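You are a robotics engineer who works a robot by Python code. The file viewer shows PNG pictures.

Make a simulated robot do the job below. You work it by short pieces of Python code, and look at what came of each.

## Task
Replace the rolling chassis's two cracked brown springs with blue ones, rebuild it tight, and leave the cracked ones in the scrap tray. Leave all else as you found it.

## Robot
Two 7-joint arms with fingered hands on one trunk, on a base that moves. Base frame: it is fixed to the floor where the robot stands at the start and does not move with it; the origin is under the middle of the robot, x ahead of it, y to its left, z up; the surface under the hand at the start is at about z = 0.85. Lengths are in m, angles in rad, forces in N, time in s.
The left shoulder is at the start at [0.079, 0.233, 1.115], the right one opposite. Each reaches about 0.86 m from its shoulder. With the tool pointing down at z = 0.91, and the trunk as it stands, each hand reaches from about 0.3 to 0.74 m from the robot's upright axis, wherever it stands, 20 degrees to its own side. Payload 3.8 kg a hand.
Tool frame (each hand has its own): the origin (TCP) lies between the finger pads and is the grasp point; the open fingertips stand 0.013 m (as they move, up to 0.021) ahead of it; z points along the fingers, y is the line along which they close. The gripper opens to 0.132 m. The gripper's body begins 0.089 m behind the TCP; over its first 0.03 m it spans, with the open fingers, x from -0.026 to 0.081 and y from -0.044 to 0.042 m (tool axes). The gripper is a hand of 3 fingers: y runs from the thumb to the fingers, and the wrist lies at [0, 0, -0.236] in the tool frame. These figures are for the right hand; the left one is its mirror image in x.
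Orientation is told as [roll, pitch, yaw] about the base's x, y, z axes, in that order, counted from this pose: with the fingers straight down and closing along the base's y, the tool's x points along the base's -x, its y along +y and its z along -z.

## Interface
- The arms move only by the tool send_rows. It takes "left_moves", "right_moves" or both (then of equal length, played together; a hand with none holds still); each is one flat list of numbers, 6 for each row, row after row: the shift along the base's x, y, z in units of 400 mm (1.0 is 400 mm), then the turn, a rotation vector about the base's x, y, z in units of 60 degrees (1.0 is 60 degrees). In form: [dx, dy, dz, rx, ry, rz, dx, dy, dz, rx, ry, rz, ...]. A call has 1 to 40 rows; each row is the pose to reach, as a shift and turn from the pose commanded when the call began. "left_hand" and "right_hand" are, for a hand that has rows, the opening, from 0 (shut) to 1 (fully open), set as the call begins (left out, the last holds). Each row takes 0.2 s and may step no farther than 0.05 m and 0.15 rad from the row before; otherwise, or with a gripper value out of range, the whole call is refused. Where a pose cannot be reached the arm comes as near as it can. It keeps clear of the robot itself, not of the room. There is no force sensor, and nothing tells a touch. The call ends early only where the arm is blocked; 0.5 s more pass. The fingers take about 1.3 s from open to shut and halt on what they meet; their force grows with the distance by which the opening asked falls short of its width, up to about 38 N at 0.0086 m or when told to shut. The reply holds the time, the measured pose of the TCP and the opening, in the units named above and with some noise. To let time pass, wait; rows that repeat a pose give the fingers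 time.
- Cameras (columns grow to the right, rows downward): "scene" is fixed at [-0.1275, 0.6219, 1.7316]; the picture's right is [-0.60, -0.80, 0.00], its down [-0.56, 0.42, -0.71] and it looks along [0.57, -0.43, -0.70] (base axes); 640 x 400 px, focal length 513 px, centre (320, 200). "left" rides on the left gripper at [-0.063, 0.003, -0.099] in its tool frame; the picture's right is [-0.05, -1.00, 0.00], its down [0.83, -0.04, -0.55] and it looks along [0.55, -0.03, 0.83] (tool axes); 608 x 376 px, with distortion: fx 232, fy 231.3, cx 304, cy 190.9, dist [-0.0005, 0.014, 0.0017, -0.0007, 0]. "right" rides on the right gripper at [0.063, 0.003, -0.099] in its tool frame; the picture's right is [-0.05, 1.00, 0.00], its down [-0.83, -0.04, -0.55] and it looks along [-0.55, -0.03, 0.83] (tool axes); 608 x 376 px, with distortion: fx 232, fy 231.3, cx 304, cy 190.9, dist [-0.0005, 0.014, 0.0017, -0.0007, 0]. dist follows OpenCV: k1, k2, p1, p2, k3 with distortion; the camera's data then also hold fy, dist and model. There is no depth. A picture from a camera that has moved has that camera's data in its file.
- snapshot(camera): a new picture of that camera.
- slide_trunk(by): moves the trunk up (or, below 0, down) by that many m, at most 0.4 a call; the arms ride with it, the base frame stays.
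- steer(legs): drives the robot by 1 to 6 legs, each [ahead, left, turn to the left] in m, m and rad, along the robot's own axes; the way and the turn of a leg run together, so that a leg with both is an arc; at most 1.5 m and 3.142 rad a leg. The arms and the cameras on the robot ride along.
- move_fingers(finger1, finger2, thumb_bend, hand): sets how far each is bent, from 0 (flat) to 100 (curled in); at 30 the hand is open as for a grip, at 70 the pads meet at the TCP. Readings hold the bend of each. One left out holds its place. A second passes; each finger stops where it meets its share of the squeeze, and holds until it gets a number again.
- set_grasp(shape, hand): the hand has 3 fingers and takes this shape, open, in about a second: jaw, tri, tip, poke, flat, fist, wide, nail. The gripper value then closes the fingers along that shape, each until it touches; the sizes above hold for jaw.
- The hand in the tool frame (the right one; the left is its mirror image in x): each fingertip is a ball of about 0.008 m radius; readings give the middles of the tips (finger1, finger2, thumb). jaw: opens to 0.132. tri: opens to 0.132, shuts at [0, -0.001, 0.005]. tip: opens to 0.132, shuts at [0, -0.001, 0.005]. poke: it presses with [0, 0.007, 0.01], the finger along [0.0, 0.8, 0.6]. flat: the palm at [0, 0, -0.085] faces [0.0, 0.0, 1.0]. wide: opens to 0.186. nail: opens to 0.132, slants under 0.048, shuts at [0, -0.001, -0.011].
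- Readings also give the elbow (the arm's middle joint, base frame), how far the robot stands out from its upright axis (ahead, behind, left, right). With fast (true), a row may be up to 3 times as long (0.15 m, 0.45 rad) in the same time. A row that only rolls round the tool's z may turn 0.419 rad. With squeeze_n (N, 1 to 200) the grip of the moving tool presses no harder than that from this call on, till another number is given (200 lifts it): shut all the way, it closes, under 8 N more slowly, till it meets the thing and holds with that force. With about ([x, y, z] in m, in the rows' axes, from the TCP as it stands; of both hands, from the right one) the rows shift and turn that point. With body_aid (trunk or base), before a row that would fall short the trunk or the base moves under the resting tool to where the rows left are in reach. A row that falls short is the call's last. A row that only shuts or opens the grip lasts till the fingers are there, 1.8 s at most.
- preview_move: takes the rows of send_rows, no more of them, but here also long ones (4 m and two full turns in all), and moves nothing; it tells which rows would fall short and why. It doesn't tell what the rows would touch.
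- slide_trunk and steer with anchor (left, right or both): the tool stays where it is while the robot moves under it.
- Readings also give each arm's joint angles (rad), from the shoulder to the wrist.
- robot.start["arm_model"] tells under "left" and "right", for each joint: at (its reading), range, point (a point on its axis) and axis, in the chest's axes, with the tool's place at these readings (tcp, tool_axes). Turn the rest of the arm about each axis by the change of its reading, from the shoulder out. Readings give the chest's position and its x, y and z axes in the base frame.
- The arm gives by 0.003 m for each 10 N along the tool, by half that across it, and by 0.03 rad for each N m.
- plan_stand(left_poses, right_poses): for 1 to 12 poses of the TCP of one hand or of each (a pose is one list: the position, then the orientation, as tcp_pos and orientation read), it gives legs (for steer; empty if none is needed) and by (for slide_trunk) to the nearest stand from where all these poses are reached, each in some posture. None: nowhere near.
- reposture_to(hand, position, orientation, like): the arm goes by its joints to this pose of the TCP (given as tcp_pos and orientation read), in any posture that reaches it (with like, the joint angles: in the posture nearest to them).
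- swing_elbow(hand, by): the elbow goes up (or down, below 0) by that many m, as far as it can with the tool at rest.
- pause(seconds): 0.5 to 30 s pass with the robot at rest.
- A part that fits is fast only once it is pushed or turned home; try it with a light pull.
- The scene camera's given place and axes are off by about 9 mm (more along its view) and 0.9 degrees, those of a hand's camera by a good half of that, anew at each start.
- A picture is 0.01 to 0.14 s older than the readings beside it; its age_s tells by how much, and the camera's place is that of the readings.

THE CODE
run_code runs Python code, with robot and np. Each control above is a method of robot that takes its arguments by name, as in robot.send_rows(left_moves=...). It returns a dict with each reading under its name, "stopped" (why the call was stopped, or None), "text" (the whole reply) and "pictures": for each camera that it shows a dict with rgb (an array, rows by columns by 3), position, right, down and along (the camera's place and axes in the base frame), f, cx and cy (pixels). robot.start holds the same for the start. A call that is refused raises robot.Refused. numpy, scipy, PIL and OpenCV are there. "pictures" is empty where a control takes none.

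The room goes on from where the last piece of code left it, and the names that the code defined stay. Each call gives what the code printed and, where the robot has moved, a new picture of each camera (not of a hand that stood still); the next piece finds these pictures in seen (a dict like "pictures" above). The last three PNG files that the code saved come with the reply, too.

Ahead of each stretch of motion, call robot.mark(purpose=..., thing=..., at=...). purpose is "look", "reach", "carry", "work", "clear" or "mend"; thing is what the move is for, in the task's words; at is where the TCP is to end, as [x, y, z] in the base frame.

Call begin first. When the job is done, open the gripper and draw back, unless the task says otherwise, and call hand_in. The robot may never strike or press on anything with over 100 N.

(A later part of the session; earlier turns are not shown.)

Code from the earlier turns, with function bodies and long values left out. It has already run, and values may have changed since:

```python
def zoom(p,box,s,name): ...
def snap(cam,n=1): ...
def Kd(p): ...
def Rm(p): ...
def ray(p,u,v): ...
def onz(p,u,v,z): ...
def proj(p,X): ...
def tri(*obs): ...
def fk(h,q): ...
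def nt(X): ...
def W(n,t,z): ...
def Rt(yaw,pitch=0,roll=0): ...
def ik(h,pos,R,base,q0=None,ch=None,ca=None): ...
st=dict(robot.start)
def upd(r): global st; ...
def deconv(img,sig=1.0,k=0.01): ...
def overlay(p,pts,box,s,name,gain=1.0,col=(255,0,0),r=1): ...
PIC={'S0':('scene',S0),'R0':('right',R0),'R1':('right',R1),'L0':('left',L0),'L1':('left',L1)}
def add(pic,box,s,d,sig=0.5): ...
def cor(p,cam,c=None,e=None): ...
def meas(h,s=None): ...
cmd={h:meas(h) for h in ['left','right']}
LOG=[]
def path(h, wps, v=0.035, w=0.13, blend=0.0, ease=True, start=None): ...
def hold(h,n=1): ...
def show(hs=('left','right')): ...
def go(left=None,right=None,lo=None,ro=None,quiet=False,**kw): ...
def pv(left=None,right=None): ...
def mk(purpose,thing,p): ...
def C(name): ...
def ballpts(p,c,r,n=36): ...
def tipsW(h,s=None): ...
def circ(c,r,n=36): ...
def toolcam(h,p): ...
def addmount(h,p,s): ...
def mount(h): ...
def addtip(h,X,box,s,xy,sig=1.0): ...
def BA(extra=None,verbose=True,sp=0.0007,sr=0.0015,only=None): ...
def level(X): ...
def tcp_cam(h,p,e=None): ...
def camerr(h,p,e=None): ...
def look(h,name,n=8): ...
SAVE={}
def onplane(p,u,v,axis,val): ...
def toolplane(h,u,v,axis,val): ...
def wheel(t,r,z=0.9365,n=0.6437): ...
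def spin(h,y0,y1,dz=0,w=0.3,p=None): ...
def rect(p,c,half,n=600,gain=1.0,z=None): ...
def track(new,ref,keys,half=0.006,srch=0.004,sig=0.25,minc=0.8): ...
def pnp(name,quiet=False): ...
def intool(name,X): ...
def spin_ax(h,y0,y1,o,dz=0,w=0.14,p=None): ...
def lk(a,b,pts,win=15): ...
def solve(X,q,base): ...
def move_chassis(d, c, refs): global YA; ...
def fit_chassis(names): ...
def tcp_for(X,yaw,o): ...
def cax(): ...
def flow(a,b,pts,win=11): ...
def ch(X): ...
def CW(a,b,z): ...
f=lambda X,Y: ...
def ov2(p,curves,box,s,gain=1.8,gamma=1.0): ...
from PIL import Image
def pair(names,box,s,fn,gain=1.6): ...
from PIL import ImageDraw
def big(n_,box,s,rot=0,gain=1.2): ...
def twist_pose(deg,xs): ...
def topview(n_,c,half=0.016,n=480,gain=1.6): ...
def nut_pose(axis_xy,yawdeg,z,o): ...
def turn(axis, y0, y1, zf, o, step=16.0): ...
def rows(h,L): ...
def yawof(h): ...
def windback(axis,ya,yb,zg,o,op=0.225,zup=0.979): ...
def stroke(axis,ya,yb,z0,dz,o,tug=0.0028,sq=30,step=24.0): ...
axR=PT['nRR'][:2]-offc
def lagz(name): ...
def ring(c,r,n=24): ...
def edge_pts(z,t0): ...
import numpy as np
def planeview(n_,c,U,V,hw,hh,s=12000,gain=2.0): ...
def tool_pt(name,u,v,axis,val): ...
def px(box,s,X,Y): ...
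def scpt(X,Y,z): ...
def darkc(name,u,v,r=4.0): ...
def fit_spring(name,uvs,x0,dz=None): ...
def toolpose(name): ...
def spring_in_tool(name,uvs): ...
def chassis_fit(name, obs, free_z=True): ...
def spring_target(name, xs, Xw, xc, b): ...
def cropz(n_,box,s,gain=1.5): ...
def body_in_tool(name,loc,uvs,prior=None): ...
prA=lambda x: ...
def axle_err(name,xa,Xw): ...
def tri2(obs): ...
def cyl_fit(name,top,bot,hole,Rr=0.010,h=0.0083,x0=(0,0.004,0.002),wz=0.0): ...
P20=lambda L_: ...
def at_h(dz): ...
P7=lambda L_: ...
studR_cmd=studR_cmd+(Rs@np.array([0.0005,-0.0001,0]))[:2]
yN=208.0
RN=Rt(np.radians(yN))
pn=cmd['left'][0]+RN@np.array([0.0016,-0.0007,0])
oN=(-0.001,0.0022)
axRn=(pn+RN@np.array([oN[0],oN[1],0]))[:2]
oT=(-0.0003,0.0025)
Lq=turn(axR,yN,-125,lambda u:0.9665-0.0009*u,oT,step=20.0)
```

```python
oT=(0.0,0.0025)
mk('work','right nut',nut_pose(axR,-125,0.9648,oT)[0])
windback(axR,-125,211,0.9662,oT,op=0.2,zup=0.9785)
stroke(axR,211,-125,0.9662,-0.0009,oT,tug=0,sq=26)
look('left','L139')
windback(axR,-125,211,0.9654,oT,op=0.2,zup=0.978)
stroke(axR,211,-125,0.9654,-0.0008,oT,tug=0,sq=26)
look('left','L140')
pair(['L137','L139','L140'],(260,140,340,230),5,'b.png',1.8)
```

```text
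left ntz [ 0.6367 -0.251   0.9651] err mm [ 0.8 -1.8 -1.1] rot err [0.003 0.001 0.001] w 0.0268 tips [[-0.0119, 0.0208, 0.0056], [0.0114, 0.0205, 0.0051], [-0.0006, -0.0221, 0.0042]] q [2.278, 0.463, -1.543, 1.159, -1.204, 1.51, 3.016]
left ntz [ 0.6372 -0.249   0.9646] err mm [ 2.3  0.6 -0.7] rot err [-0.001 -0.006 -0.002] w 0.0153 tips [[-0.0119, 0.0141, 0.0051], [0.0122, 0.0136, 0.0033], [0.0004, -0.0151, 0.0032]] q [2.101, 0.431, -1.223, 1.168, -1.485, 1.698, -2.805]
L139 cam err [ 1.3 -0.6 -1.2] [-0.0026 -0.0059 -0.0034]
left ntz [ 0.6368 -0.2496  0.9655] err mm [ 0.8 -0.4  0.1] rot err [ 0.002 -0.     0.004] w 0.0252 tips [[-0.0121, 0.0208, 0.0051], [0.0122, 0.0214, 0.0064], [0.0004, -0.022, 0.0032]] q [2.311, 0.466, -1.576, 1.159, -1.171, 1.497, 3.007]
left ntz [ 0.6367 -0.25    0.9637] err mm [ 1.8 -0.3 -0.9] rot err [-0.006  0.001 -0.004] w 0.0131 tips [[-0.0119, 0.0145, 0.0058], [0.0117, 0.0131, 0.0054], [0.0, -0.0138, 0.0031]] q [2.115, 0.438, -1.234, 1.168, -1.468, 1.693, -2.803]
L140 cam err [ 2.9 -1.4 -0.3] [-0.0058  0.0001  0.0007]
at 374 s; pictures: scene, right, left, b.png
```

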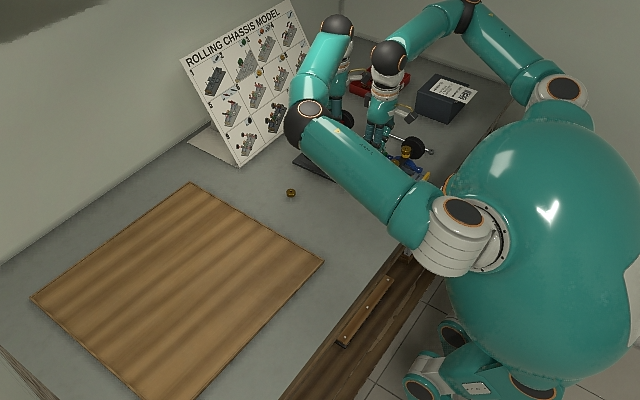

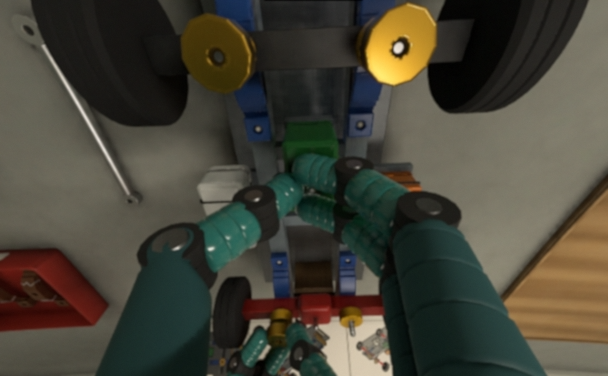

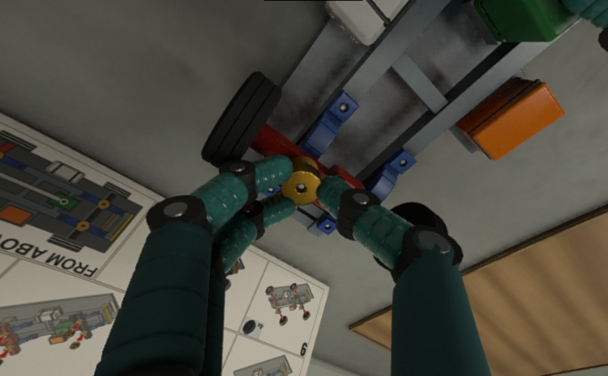

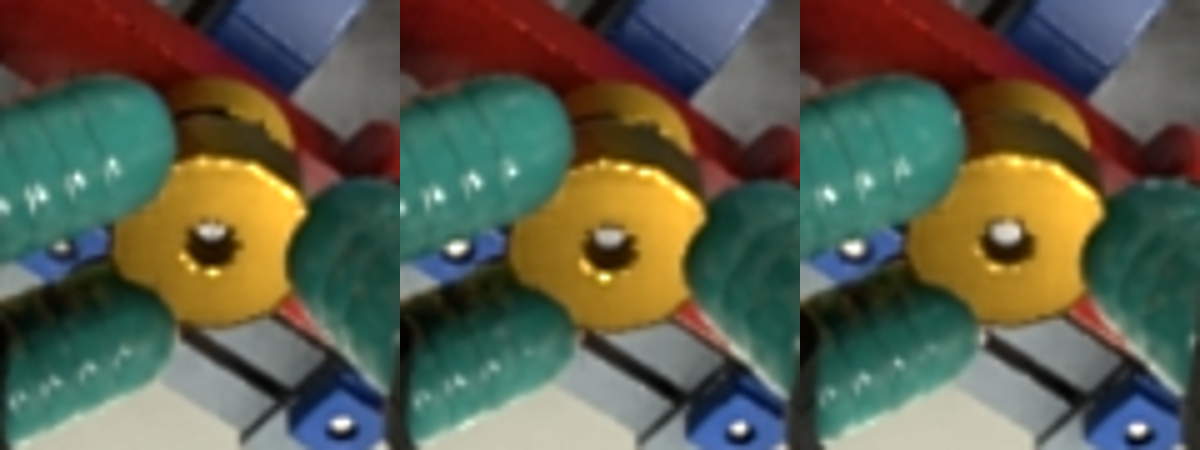

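```python
show(('right',))
for c_,s_ in LOG[-9:]:
    print(np.round((np.array(s_['right_tcp_pos'])-c_['right'][0])*1000,1), {k:np.round(v,4).tolist() for k,v in s_.items() if k.startswith('right') and ('tip' in k or 'open' in k)})
look('right','R106')
pair(['R105','R106'],(230,100,390,260),4,'a.png',1.6)
```

```text
right ntz [ 0.4958 -0.2302  0.954 ] err mm [-0.2 -1.3  6.5] rot err [-0.002 -0.001 -0.001] w 0.0063 tips [[0.012, 0.0027, 0.0018], [-0.0124, 0.0031, 0.0023], [-0.0004, -0.0086, 0.0014]] q [2.08, 0.937, -1.276, 2.075, 1.819, -1.566, -0.045]
[-0.9  1.   9.8] {'right_fingertips': [[0.0119, 0.0096, 0.0055], [-0.0119, 0.0112, 0.0045], [0.0, -0.0118, 0.0037]]}
[-1.6  1.1 10.6] {'right_fingertips': [[0.0116, 0.0111, 0.005], [-0.0126, 0.01, 0.0053], [0.0, -0.0118, 0.0037]]}
[-1.5  1.  10.5] {'right_fingertips': [[0.0116, 0.0111, 0.005], [-0.0126, 0.01, 0.0053], [0.0, -0.0118, 0.0037]]}
[ 0.5 -3.4  6.9] {'right_fingertips': [[0.0123, 0.0024, 0.0006], [-0.0116, 0.0028, 0.0007], [0.0003, -0.0069, 0.0019]]}
[ 0.2 -1.5  6.6] {'right_fingertips': [[0.0122, 0.0031, 0.0022], [-0.012, 0.0029, 0.0023], [-0.0004, -0.0086, 0.002]]}
[ 0.2 -1.7  6.6] {'right_fingertips': [[0.0123, 0.0032, 0.0024], [-0.012, 0.0042, 0.0021], [0.0002, -0.0082, 0.0012]]}
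[ 0.1 -1.3  6.4] {'right_fingertips': [[0.012, 0.0027, 0.0018], [-0.0124, 0.0031, 0.0023], [-0.0004, -0.0086, 0.0014]]}
[ 0.1 -1.2  6.4] {'right_fingertips': [[0.012, 0.0027, 0.0018], [-0.0124, 0.0031, 0.0023], [-0.0004, -0.0086, 0.0014]]}
[ 0.2 -1.3  6.5] {'right_fingertips': [[0.012, 0.0027, 0.0018], [-0.0124, 0.0031, 0.0023], [-0.0004, -0.0086, 0.0014]]}
R106 cam err [-1.  -2.6  8.5] [-0.0036 -0.0001 -0.0027]
at 374 s; pictures: a.png
```

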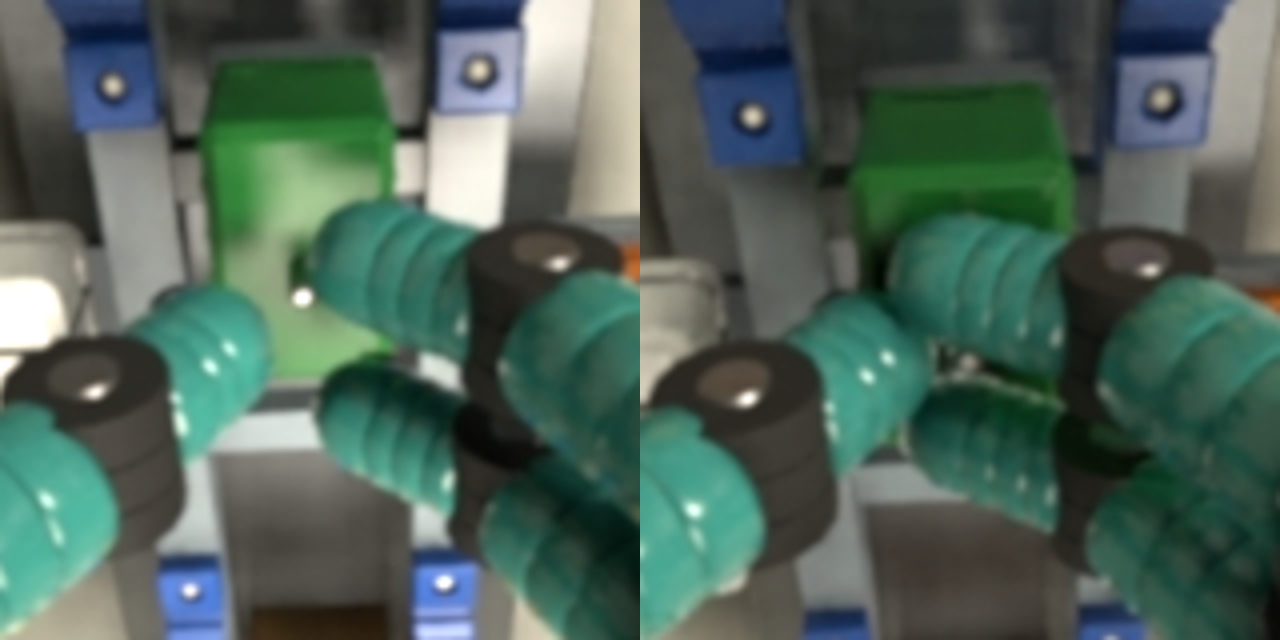

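```python
windback(axR,-125,211,0.9648,oT,op=0.2,zup=0.9775)
look('left','L141')
stroke(axR,211,-125,0.9648,-0.0004,oT,tug=0,sq=26)
look('left','L142')
pair(['L139','L140','L142'],(270,150,335,220),6,'b.png',1.6)
cropz('L141',(240,120,380,240),7,1.7).save('a.png')
```

```text
left ntz [ 0.6343 -0.2489  0.966 ] err mm [-1.6  0.2  1.2] rot err [-0.     0.001  0.001] w 0.026 tips [[-0.0119, 0.0202, 0.0045], [0.0117, 0.0214, 0.0059], [0.0004, -0.0215, 0.0039]] q [2.293, 0.466, -1.578, 1.168, -1.175, 1.487, 3.011]
L141 cam err [-0.7 -0.9  1.8] [-0.0011 -0.0017  0.0014]
left ntz [ 0.6346 -0.2505  0.9637] err mm [-0.4 -0.8 -0.7] rot err [-0.002  0.002 -0.004] w 0.0133 tips [[-0.0112, 0.0118, 0.0053], [0.012, 0.0155, 0.005], [0.0, -0.014, 0.003]] q [2.101, 0.428, -1.23, 1.162, -1.475, 1.695, -2.805]
L142 cam err [ 0.2 -1.8 -1.2] [-0.0019  0.0002 -0.0035]
at 383 s; pictures: scene, b.png, a.png
```

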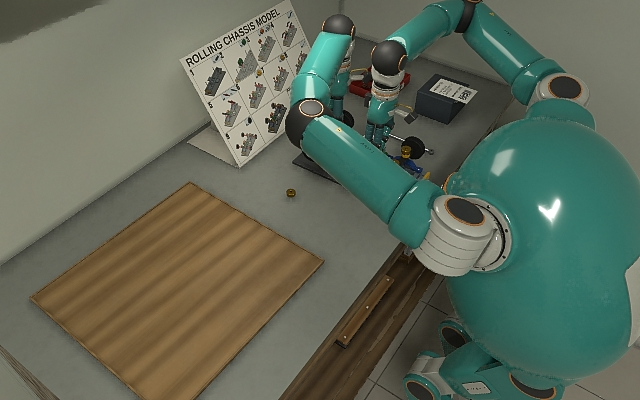

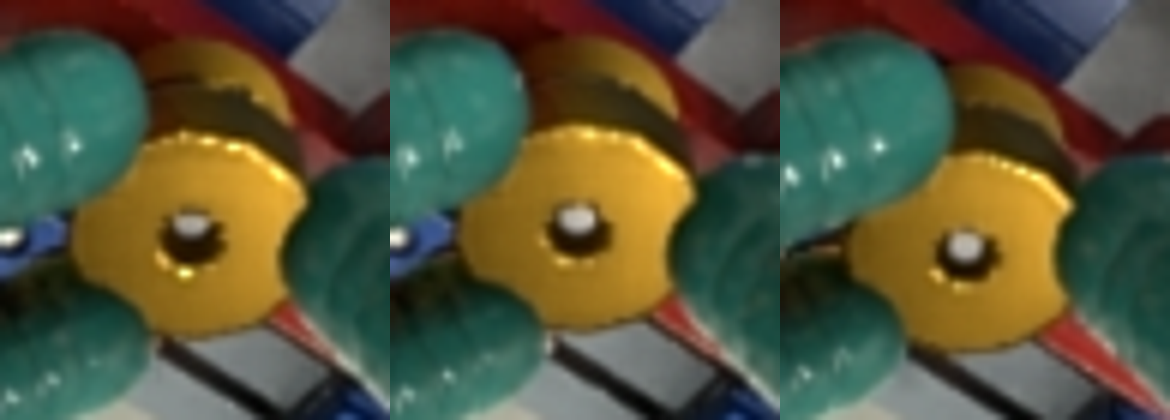

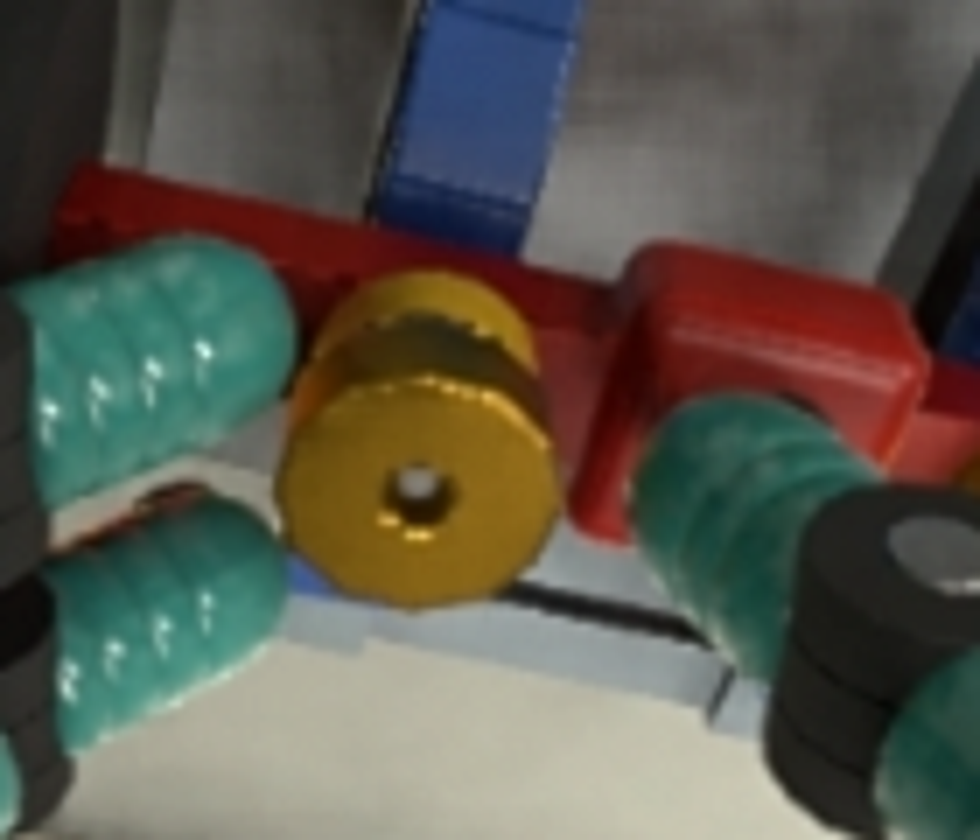

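```python
ims=[]
for n_ in ('L51','L71','L74','L141','L142'):
    P_,R_=toolpose(n_); c_=ch(P_); print(n_,np.round(c_,4),np.degrees(np.arctan2(-R_[1,0],-R_[0,0])))
pair(['L51','L71','L74','L142'],(270,140,335,220),5,'b.png',1.6)
print(sorted([k for k in PIC if k[0]=='L' and k[1:].isdigit()],key=lambda s:int(s[1:]))[45:110])
for k in sorted([k for k in PIC if k[0]=='L' and k[1:].isdigit()],key=lambda s:int(s[1:])):
    if 68<=int(k[1:])<=92:
        P_,R_=toolpose(k); print(k,np.round(ch(P_),4),round(np.degrees(np.arctan2(-R_[1,0],-R_[0,0])),1))
```

```text
L51 [0.0024 0.0293 0.9533] 109.061242454109
L71 [ 0.003  -0.0314  0.9812] 68.32066350959589
L74 [ 0.0024 -0.0323  0.962 ] 67.90975610472022
L141 [-0.0016 -0.0282  0.9666] -148.92230890183592
L142 [-0.0017 -0.0296  0.9632] -125.2013836476134
['L46', 'L47', 'L48', 'L49', 'L50', 'L51', 'L52', 'L53', 'L54', 'L55', 'L56', 'L57', 'L58', 'L59', 'L60', 'L61', 'L62', 'L63', 'L64', 'L65', 'L66', 'L67', 'L68', 'L69', 'L70', 'L71', 'L72', 'L73', 'L74', 'L75', 'L76', 'L77', 'L78', 'L79', 'L80', 'L81', 'L82', 'L83', 'L84', 'L85', 'L86', 'L87', 'L88', 'L89', 'L90', 'L91', 'L92', 'L93', 'L94', 'L95', 'L96', 'L97', 'L98', 'L99', 'L100', 'L101', 'L102', 'L103', 'L104', 'L105', 'L106', 'L107', 'L108', 'L109', 'L110']
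L68 [-0.0013  0.0307  0.9662] -149.0
L69 [-0.0014  0.0313  0.9698] -149.1
L70 [0.003  0.1624 0.8684] 130.3
L71 [ 0.003  -0.0314  0.9812] 68.3
L72 [ 0.0023 -0.0325  0.9628] 68.2
L73 [ 0.0065 -0.0296  0.9622] 113.3
L74 [ 0.0024 -0.0323  0.962 ] 67.9
L75 [ 0.0029 -0.0339  0.962 ] 68.1
L76 [ 0.0028 -0.0344  0.9632] 93.8
L77 [ 0.0021 -0.0254  0.9624] -148.5
L78 [ 0.0023 -0.0285  0.9641] -148.7
L79 [-0.0009 -0.0285  0.9664] -148.9
L80 [-0.0016 -0.0293  0.9674] -148.8
L81 [-0.0002 -0.0303  0.971 ] -148.8
L82 [ 0.0002 -0.0307  0.9652] -40.0
L83 [-0.001  -0.0285  0.9693] -148.7
L84 [0.0032 0.2234 0.8687] 130.1
L85 [0.003  0.0296 0.9759] 99.0
L86 [0.0038 0.03   0.9531] 99.0
L87 [0.0037 0.0302 0.9589] 98.9
L88 [0.0022 0.1647 0.8787] 108.7
L89 [ 0.002  -0.0299  0.9732] 118.8
L90 [ 0.0021 -0.0297  0.9525] 118.8
L91 [0.0057 0.2239 0.9012] 108.7
L92 [0.008  0.2266 0.8801] 108.8
at 383 s; pictures: b.png
```

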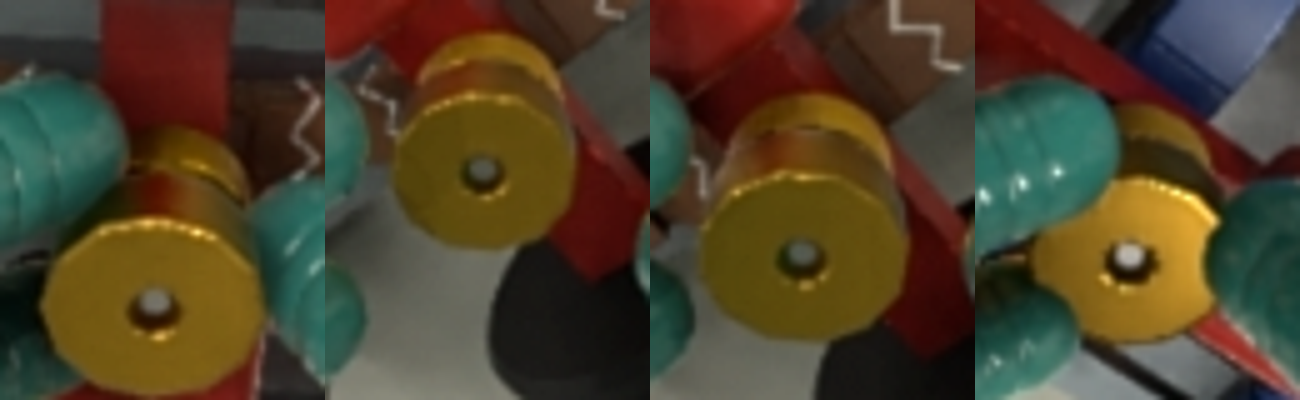

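```python
mk('work','right nut',nut_pose(axR,20,0.9645,oT)[0])
windback(axR,-125,211,0.9645,oT,op=0.2,zup=0.9772)
go(left=hold('left',2),lo=0.02,squeeze_n=20,quiet=True)
look('left','L143')
go(left=turn(axR,211,20,lambda u:0.9645,oT,step=20.0),fast=True)
look('left','L144')
pair(['L143','L144'],(265,145,340,225),8,'b.png',1.6)
```

```text
left ntz [ 0.6366 -0.2486  0.9652] err mm [0.7 0.6 0.7] rot err [-0.007  0.003 -0.002] w 0.027 tips [[-0.0124, 0.0207, 0.0039], [0.0125, 0.0207, 0.0055], [-0.0004, -0.0221, 0.0041]] q [2.327, 0.473, -1.607, 1.169, -1.14, 1.471, 2.998]
L143 cam err [ 1.5  0.1 -1.6] [-0.006  -0.0008  0.0003]
left ntz [ 0.6331 -0.256   0.9644] err mm [-3.5 -1.9 -0.1] rot err [ 0.003  0.002 -0.   ] w 0.0135 tips [[-0.0117, 0.0182, 0.0064], [0.0121, 0.01, 0.0044], [0.0005, -0.0132, 0.0026]] q [2.178, 0.431, -1.351, 1.141, -1.367, 1.627, -0.288]
L144 cam err [-3.1 -2.1 -1.2] [ 0.0013  0.0038 -0.001 ]
at 392 s; pictures: scene, left, b.png
```

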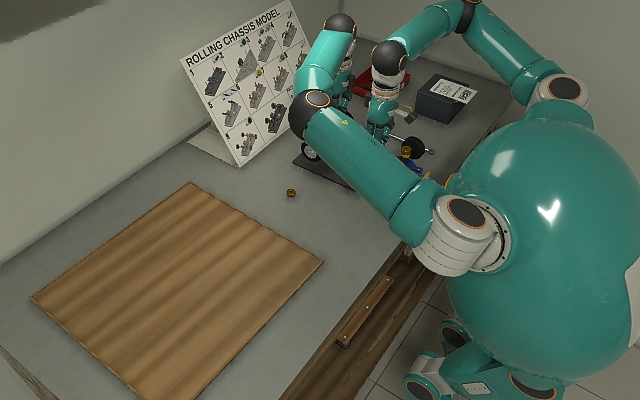

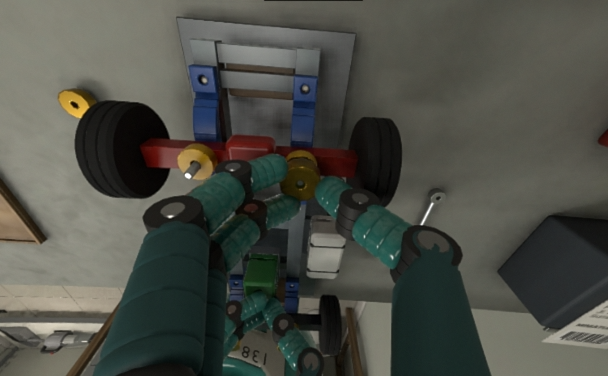

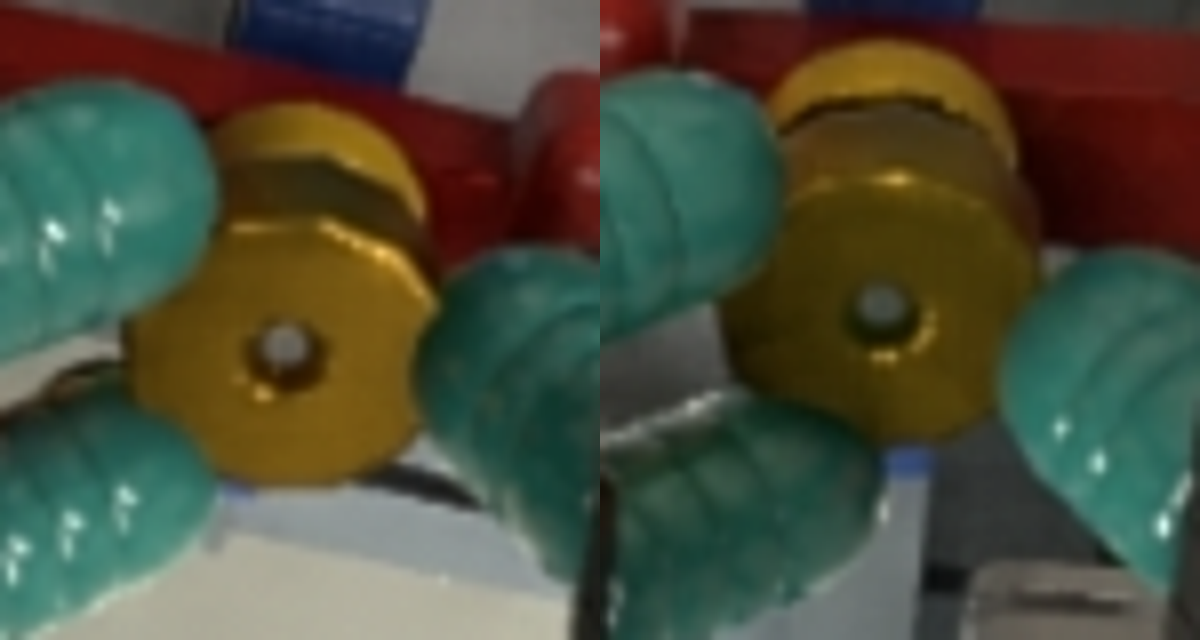

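```python
def nutc(name,zt=0.962,guess=None):
    p=C(name); return onz(p,*guess,zt)
ims=[]
for n_,g in (('L143',px((265,145),8,286,355)),('L144',px((265,145),8,884-600,315)),('L74',px((270,140),5,802-650,260))):
    c_=nutc(n_,0.9622,g); print(n_,np.round(ch(c_),4)); ims.append(topview(n_,c_))
im=Image.fromarray(np.hstack(ims)); d=ImageDraw.Draw(im)
for k in range(3):
    for a in range(12):
        th=np.radians(30*a); d.line([240+480*k+178*np.cos(th),240+178*np.sin(th),240+480*k+195*np.cos(th),240+195*np.sin(th)],fill=(255,0,255))
im.save('a.png')
```

```text
L143 [-0.0003 -0.0305  0.9622]
L144 [ 0.0008 -0.0311  0.9622]
L74 [ 0.0004 -0.0301  0.9622]
at 392 s; pictures: a.png
```

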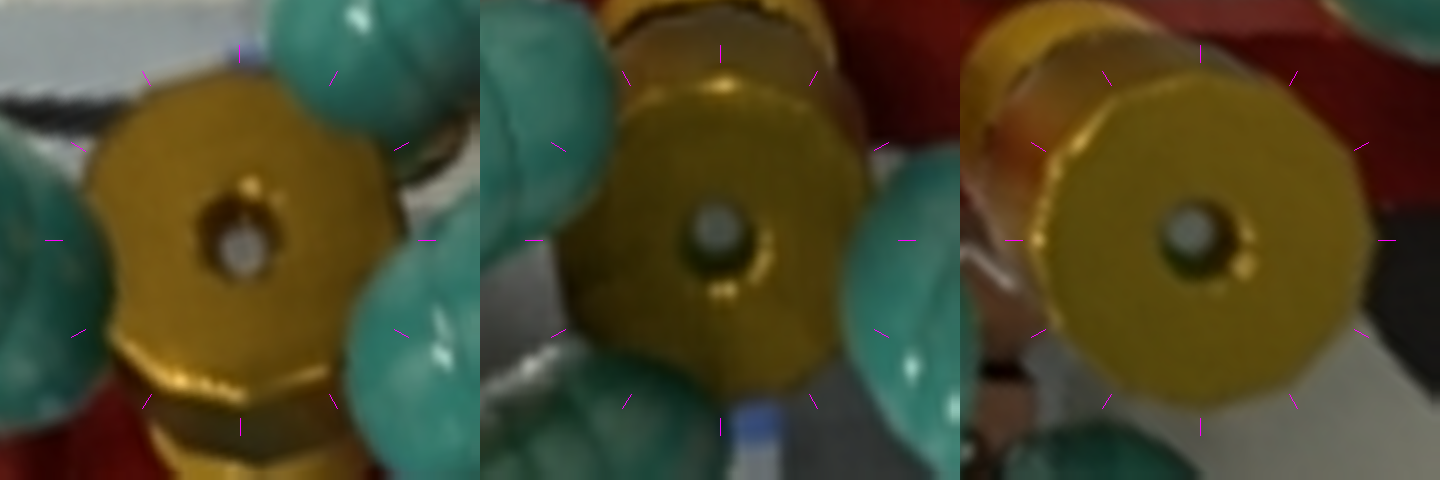

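```python
for n_ in ('L72','L73','L74','L75','L76','L77','L143','L144'):
    c_,s_=SAVE[n_]; P_,R_=c_['left']; oo=R_.T@(np.r_[axR,P_[2]]-P_)
    yawc=np.degrees(np.arctan2(-R_[1,0],-R_[0,0])); 
    print(n_,'o',np.round(oo[:2],4),'z',round(P_[2],4),'yaw',round(yawc,1),'meas yaw',np.round(np.degrees(s_['left_orientation'][2]),2) if 'left_orientation' in s_ else '',np.round(R_.T@(np.array(s_['left_tcp_pos'])-P_)*1000,1),s_['left_fingertips'],{k:v for k,v in s_.items() if 'bend' in k and 'left' in k})
print(list(st.keys()))
```

```text
L72 o [0.0005 0.0025] z 0.9635 yaw 68.0 meas yaw 68.3 [ 1.6 -0.6  0.9] [[-0.0126, 0.0151, 0.005], [0.0123, 0.0143, 0.0045], [-0.0004, -0.0135, 0.0033]] {'left_bend': [66.0, 67.0, 67.0]}
L73 o [0.0005 0.0025] z 0.9635 yaw 113.0 meas yaw 113.16 [-1.3 -5.   1.1] [[-0.0123, -0.005, -0.0035], [0.0123, 0.019, 0.0044], [0.0002, -0.0107, 0.0017]] {'left_bend': [77.0, 63.0, 68.0]}
L74 o [0.0005 0.0025] z 0.9625 yaw 68.0 meas yaw 67.95 [ 0.7 -1.5  0.2] [[-0.0134, 0.0232, 0.0042], [0.0117, 0.0228, 0.0052], [0.0, -0.0234, 0.0043]] {'left_bend': [61.0, 61.0, 61.0]}
L75 o [0.0005 0.0025] z 0.9625 yaw 68.0 meas yaw 68.07 [ 2.  -3.2 -0.6] [[-0.0114, 0.0178, 0.0088], [0.0123, 0.0144, 0.0028], [-0.0003, -0.0118, 0.0034]] {'left_bend': [63.0, 67.0, 67.0]}
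L76 o [-0.0023  0.0025] z 0.9625 yaw 94.0 meas yaw 93.74 [-0.5 -2.3  0.7] [[-0.0115, 0.0177, 0.0091], [0.0123, 0.0133, 0.0027], [-0.0003, -0.0118, 0.0034]] {'left_bend': [63.0, 68.0, 67.0]}
L77 o [-0.0013  0.0036] z 0.9631 yaw -149.0 meas yaw -148.63 [ 0.7 -0.8 -0.4] [[-0.0115, 0.0177, 0.0091], [0.0123, 0.0133, 0.0027], [-0.0003, -0.0118, 0.0034]] {'left_bend': [62.0, 68.0, 67.0]}
L143 o [0.     0.0025] z 0.9645 yaw -149.0 meas yaw -149.08 [ 0.5 -0.7  0. ] [[-0.0117, 0.0159, 0.0053], [0.0122, 0.015, 0.0058], [-0.0003, -0.0147, 0.0039]] {'left_bend': [66.0, 66.0, 66.0]}
L144 o [-0.      0.0025] z 0.9645 yaw 20.0 meas yaw 20.0 [ 3.6 -1.7  0.1] [[-0.0117, 0.0182, 0.0064], [0.0121, 0.01, 0.0044], [0.0005, -0.0132, 0.0026]] {'left_bend': [64.0, 69.0, 66.0]}
['stopped', 'text', 'time', 'left_tcp_pos', 'left_orientation', 'left_gripper_width', 'left_shape', 'left_bend', 'left_fingertips', 'left_joint angles', 'left_elbow', 'right_tcp_pos', 'right_orientation', 'right_gripper_width', 'right_shape', 'right_bend', 'right_fingertips', 'right_joint angles', 'right_elbow', 'trunk travel left (down, up)', 'robot x, y, heading', 'stands out', 'chest position', 'chest axes', 'pictures', 'arm_model', 'stopped in leg 1', "left joints allow a turn about the tool's z of", "right joints allow a turn about the tool's z of"]
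at 392 s; pictures: none, as the robot has not moved
```

```python
mk('work','right nut',nut_pose(axR,-61,0.9625,oT)[0])
go(left=[nut_pose(axR,20,0.9655,oT),nut_pose(axR,18,0.971,oT),nut_pose(axR,2,0.973,oT)],lo=0.155,fast=True,quiet=True,squeeze_n=200)
go(left=[nut_pose(axR,-20,0.972,oT),nut_pose(axR,-35,0.968,oT),nut_pose(axR,-35,0.9625,oT)],lo=0.2,fast=True)
look('left','L145')
upd(robot.move_fingers(finger1=80,finger2=69,thumb_bend=80,hand='left')); show(('left',))
look('left','L146')
def tv(names,fn='a.png',ax=(0,-0.03)):
    ims=[]
    for n_ in names:
        c0=CW(ax[0],ax[1],0.9622); uv=np.array(proj(C(n_),c0)).ravel()
        ims.append(topview(n_,c0))
    im=Image.fromarray(np.hstack(ims)); im.save(fn)
tv(['L145','L146'])
```

```text
left ntz [ 0.6354 -0.2526  0.9615] err mm [ 0.9  0.5 -1. ] rot err [-0.002 -0.    -0.001] w 0.0244 tips [[-0.0126, 0.0216, 0.0062], [0.0124, 0.0206, 0.0055], [0.0, -0.0214, 0.0044]] q [2.145, 0.438, -1.3, 1.164, -1.415, 1.649, -1.234]
L145 cam err [-0.1  0.4 -1.4] [-0.0038 -0.0019  0.    ]
left ntz [ 0.6339 -0.255   0.9619] err mm [-0.7 -1.8 -0.6] rot err [-0.004 -0.001 -0.003] w 0.0146 tips [[-0.0124, 0.0149, 0.0047], [0.0121, 0.0173, 0.0081], [0.0002, -0.0124, 0.0031]] q [2.147, 0.435, -1.3, 1.162, -1.415, 1.648, -1.232]
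L146 cam err [-0.9 -2.1 -1.3] [-0.0038 -0.0035 -0.0017]
at 395 s; pictures: scene, left, a.png
```

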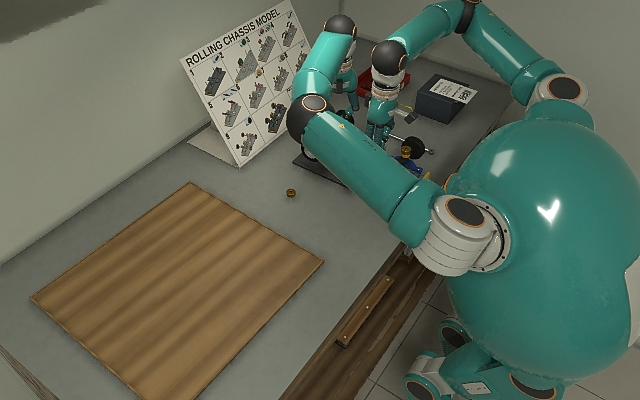

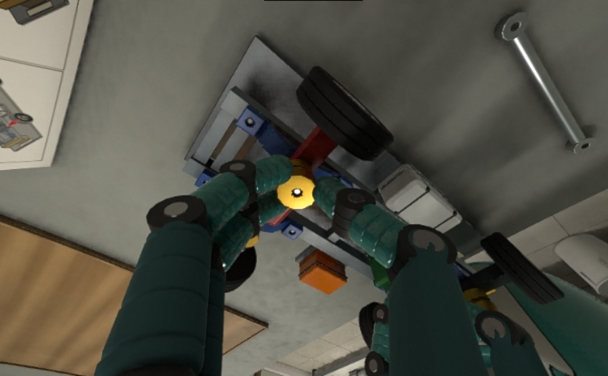

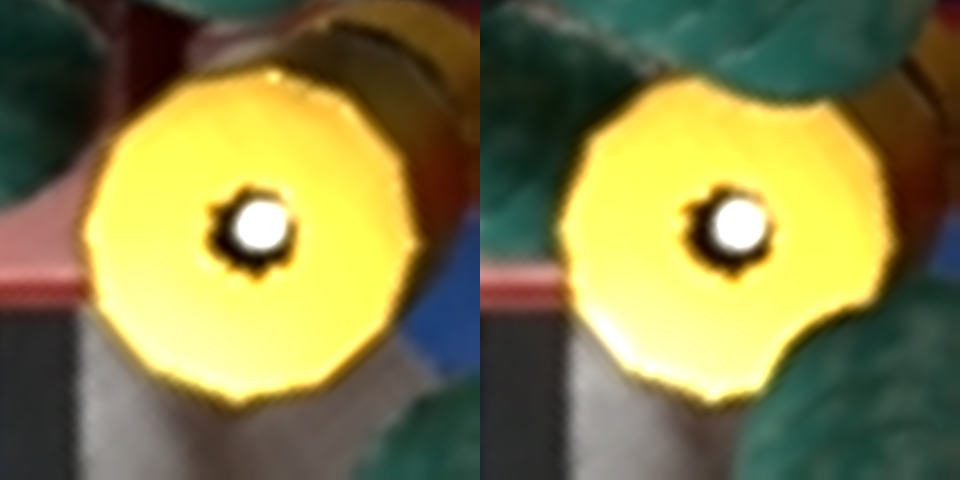

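```python
def snug(axis,y0,y1,z,o0,ox=0.0028,n=5):
    L=[nut_pose(axis,y0+(y1-y0)*(k+1)/n,z,(o0[0]+(ox-o0[0])*min(1,(k+1)/2),o0[1])) for k in range(n)]
    return go(left=L)
snug(axR,-35,-55,0.9625,oT,n=4)
look('left','L147'); tv(['L146','L147'])
print(st['left_bend'],np.degrees(st['left_orientation'][2]))
```

```text
left ntz [ 0.6317 -0.2555  0.9617] err mm [-3.3 -0.4 -0.8] rot err [ 0.003 -0.005  0.008] w 0.0135 tips [[-0.0129, 0.0142, 0.0036], [0.0123, 0.0179, 0.0072], [0.0002, -0.0124, 0.0031]] q [2.142, 0.426, -1.29, 1.159, -1.431, 1.66, -1.566]
L147 cam err [-2.1  0.2 -1.8] [ 0.0027 -0.0053  0.0105]
[67.0, 63.0, 67.0] -54.54558209645437
at 396 s; pictures: scene, left, a.png
```

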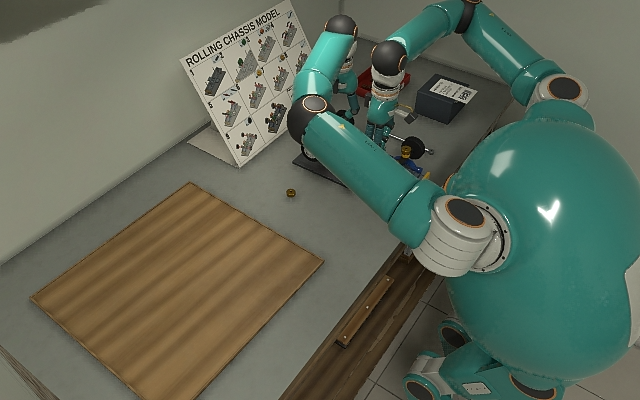

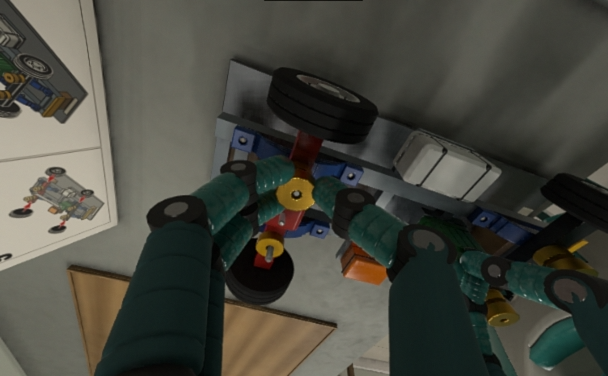

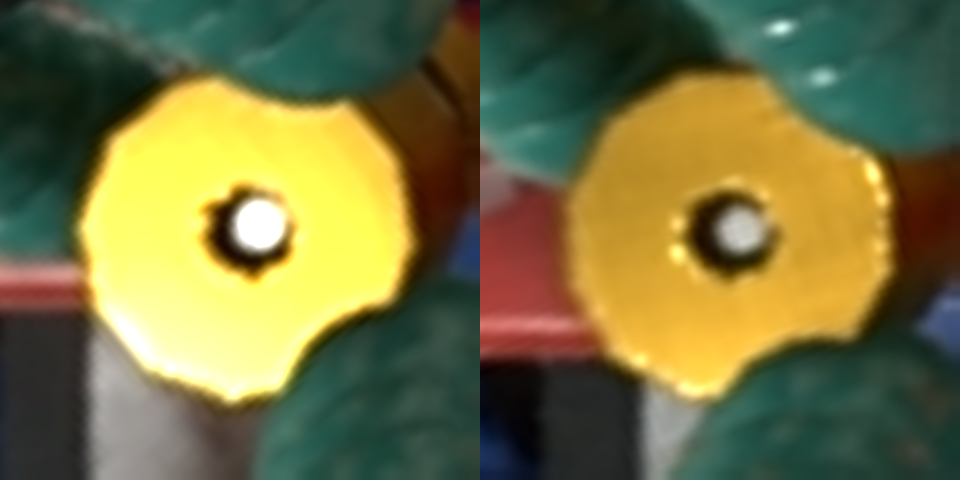

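```python
snug(axR,-55,-73,0.9625,(0.0028,0.0025),ox=0.0036,n=3)
look('left','L148'); tv(['L147','L148'])
print(st['left_bend'],np.degrees(st['left_orientation'][2]))
```

```text
left ntz [ 0.6299 -0.2576  0.9598] err mm [-4.1 -2.4 -2.7] rot err [0.004 0.    0.005] w 0.0001 tips [[-0.0116, -0.0028, -0.0024], [0.0126, 0.0211, 0.009], [-0.0002, -0.0103, 0.0025]] q [2.135, 0.422, -1.278, 1.161, -1.438, 1.667, -1.88]
L148 cam err [-3.5 -1.1 -1.7] [ 0.0027 -0.0007  0.0071]
[77.0, 61.0, 68.0] -72.70834420210146
at 397 s; pictures: scene, left, a.png
```

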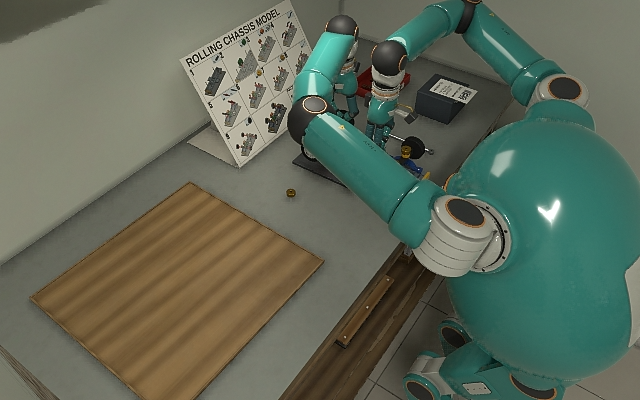

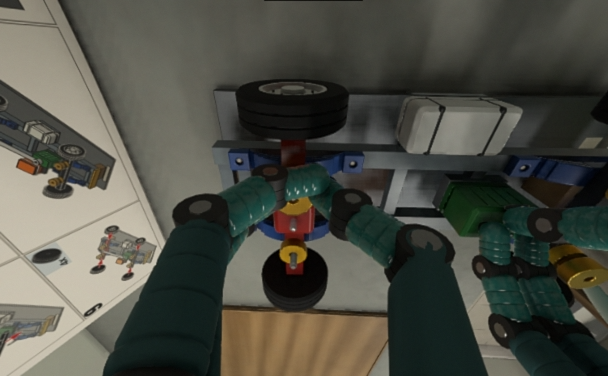

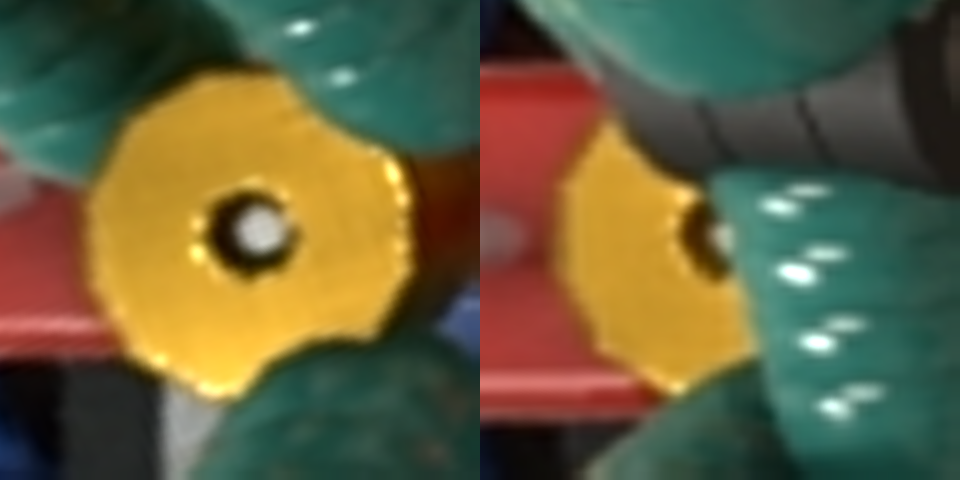

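```python
def tv(names,fn='a.png',ax=(0,-0.03),gain=1.5,ticks=True):
    ims=[topview(n_,CW(ax[0],ax[1],0.9622),gain=gain) for n_ in names]
    W_=3; H_=(len(ims)+2)//3; im=Image.new('RGB',(480*min(3,len(ims)),480*H_))
    for k,a in enumerate(ims): im.paste(Image.fromarray(a),(480*(k%3),480*(k//3)))
    d=ImageDraw.Draw(im)
    for k,n_ in enumerate(names): d.text((480*(k%3)+5,480*(k//3)+5),n_,fill=(255,255,255))
    im.save(fn)
tv(['L71','L72','L73','L74','L75','L76'])
tv(['L136','L137','L139','L140','L141','L142'],'b.png')
for k in range(51,66):
    n_='L%d'%k; c_,s_=SAVE[n_]; P_,R_=c_['left']; yawc=np.degrees(np.arctan2(-R_[1,0],-R_[0,0]))
    print(n_,'z',round(P_[2],4),'yaw',round(yawc,1),'lag',np.round(np.radians((np.degrees(s_['left_orientation'][2])-yawc+180)%360-180),4),s_['left_bend'])
```

```text
L51 z 0.9547 yaw 108.9 lag 0.0021 [67.0, 66.0, 66.0]
L52 z 0.9637 yaw 108.9 lag 0.0041 [66.0, 66.0, 66.0]
L53 z 0.9637 yaw 108.9 lag 0.0041 [67.0, 66.0, 66.0]
L54 z 0.9637 yaw 108.9 lag 0.0041 [67.0, 66.0, 66.0]
L55 z 0.9667 yaw 108.9 lag 0.0041 [67.0, 66.0, 66.0]
L56 z 0.9697 yaw 108.9 lag 0.0041 [67.0, 66.0, 66.0]
L57 z 0.9632 yaw 128.9 lag -0.009 [68.0, 65.0, 66.0]
L58 z 0.9632 yaw 151.9 lag -0.0044 [67.0, 65.0, 66.0]
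L59 z 0.9632 yaw -163.1 lag -0.0076 [68.0, 66.0, 66.0]
L60 z 0.9667 yaw -145.1 lag -0.0018 [68.0, 65.0, 66.0]
L61 z 0.9662 yaw -105.0 lag -0.0044 [61.0, 60.0, 61.0]
L62 z 0.9643 yaw -105.0 lag -0.0004 [65.0, 67.0, 66.0]
L63 z 0.967 yaw -147.0 lag 0.0016 [67.0, 69.0, 67.0]
L64 z 0.964 yaw -112.0 lag -0.0002 [61.0, 61.0, 61.0]
L65 z 0.964 yaw -112.0 lag 0.0018 [67.0, 66.0, 66.0]
at 397 s; pictures: a.png, b.png
```

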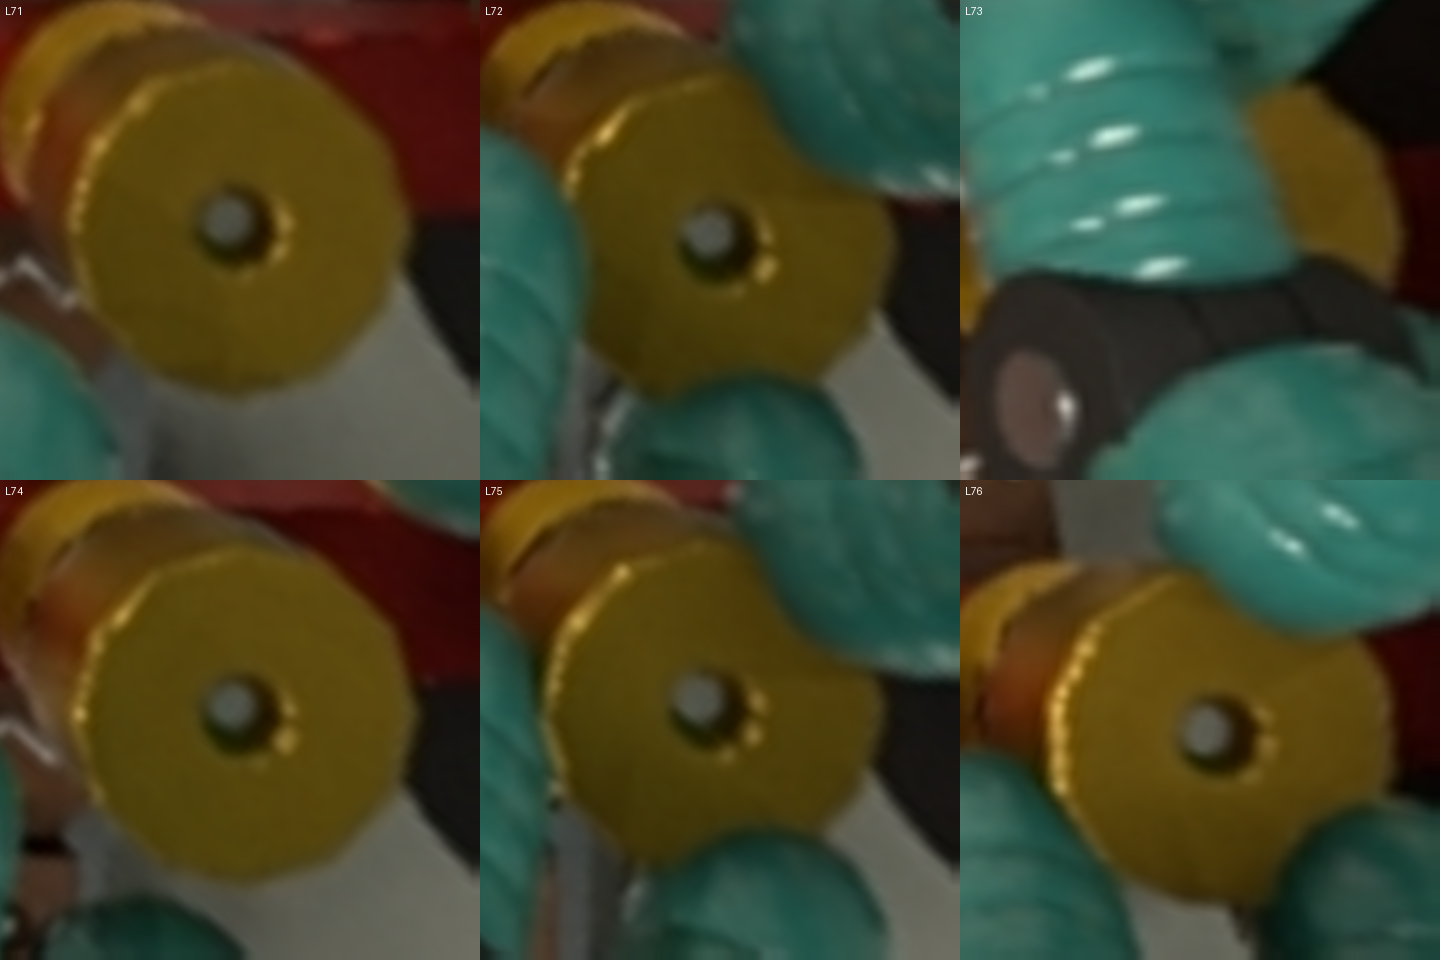

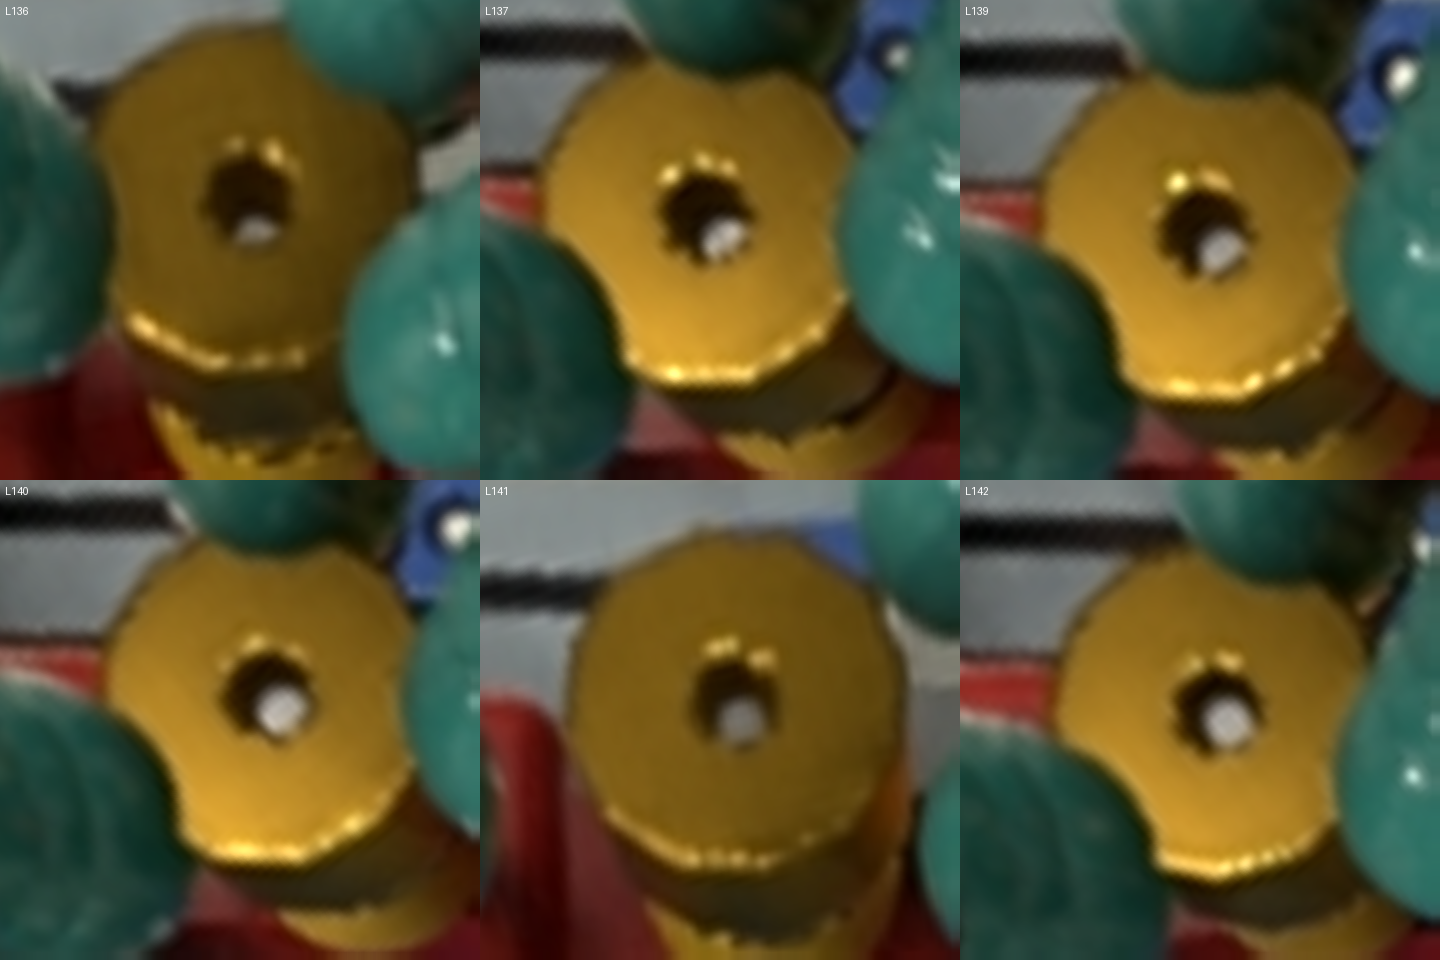

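```python
mk('work','right nut',nut_pose(axR,-85,0.9605,oT)[0])
go(left=[nut_pose(axR,-73,0.963,(0.002,0.0025)),nut_pose(axR,-67,0.963,(0.001,0.0025)),nut_pose(axR,-60,0.962,oT),nut_pose(axR,-55,0.9605,oT)],lo=0.2)
look('left','L149')
upd(robot.move_fingers(finger1=74,finger2=70,thumb_bend=80,hand='left')); show(('left',))
snug(axR,-55,-77,0.9605,oT,ox=0.0026,n=4)
look('left','L150'); tv(['L147','L149','L150'])
print(st['left_bend'],np.degrees(st['left_orientation'][2]))
```

```text
left ntz [ 0.6277 -0.2577  0.9629] err mm [-6.4 -5.3  2.4] rot err [-0.007  0.004 -0.017] w 0.0255 tips [[-0.0122, 0.0007, -0.0036], [0.0119, 0.0265, 0.007], [-0.0001, -0.0225, 0.0037]] q [2.136, 0.429, -1.281, 1.171, -1.424, 1.658, -1.581]
L149 cam err [-5.4 -5.4  1.7] [-0.0067  0.0044 -0.0167]
left ntz [ 0.6307 -0.2582  0.9669] err mm [-3.5 -5.8  6.4] rot err [-0.011  0.001 -0.009] w 0.0 tips [[-0.0122, 0.0038, -0.0019], [0.0117, 0.0231, 0.01], [-0.0001, -0.0032, -0.0003]] q [2.143, 0.429, -1.278, 1.161, -1.424, 1.66, -1.583]
left ntz [ 0.6289 -0.2579  0.9671] err mm [-5.  -3.9  6.6] rot err [-0.011  0.001 -0.001] w 0.0 tips [[-0.0122, 0.0038, -0.0019], [0.0117, 0.0234, 0.0106], [0.0, -0.001, 0.0004]] q [2.135, 0.428, -1.262, 1.166, -1.436, 1.669, -1.951]
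L150 cam err [-4.  -4.5  6.9] [-0.0105  0.0002 -0.0005]
[74.0, 59.0, 72.0] -77.06282344509572
at 401 s; pictures: scene, left, a.png
```

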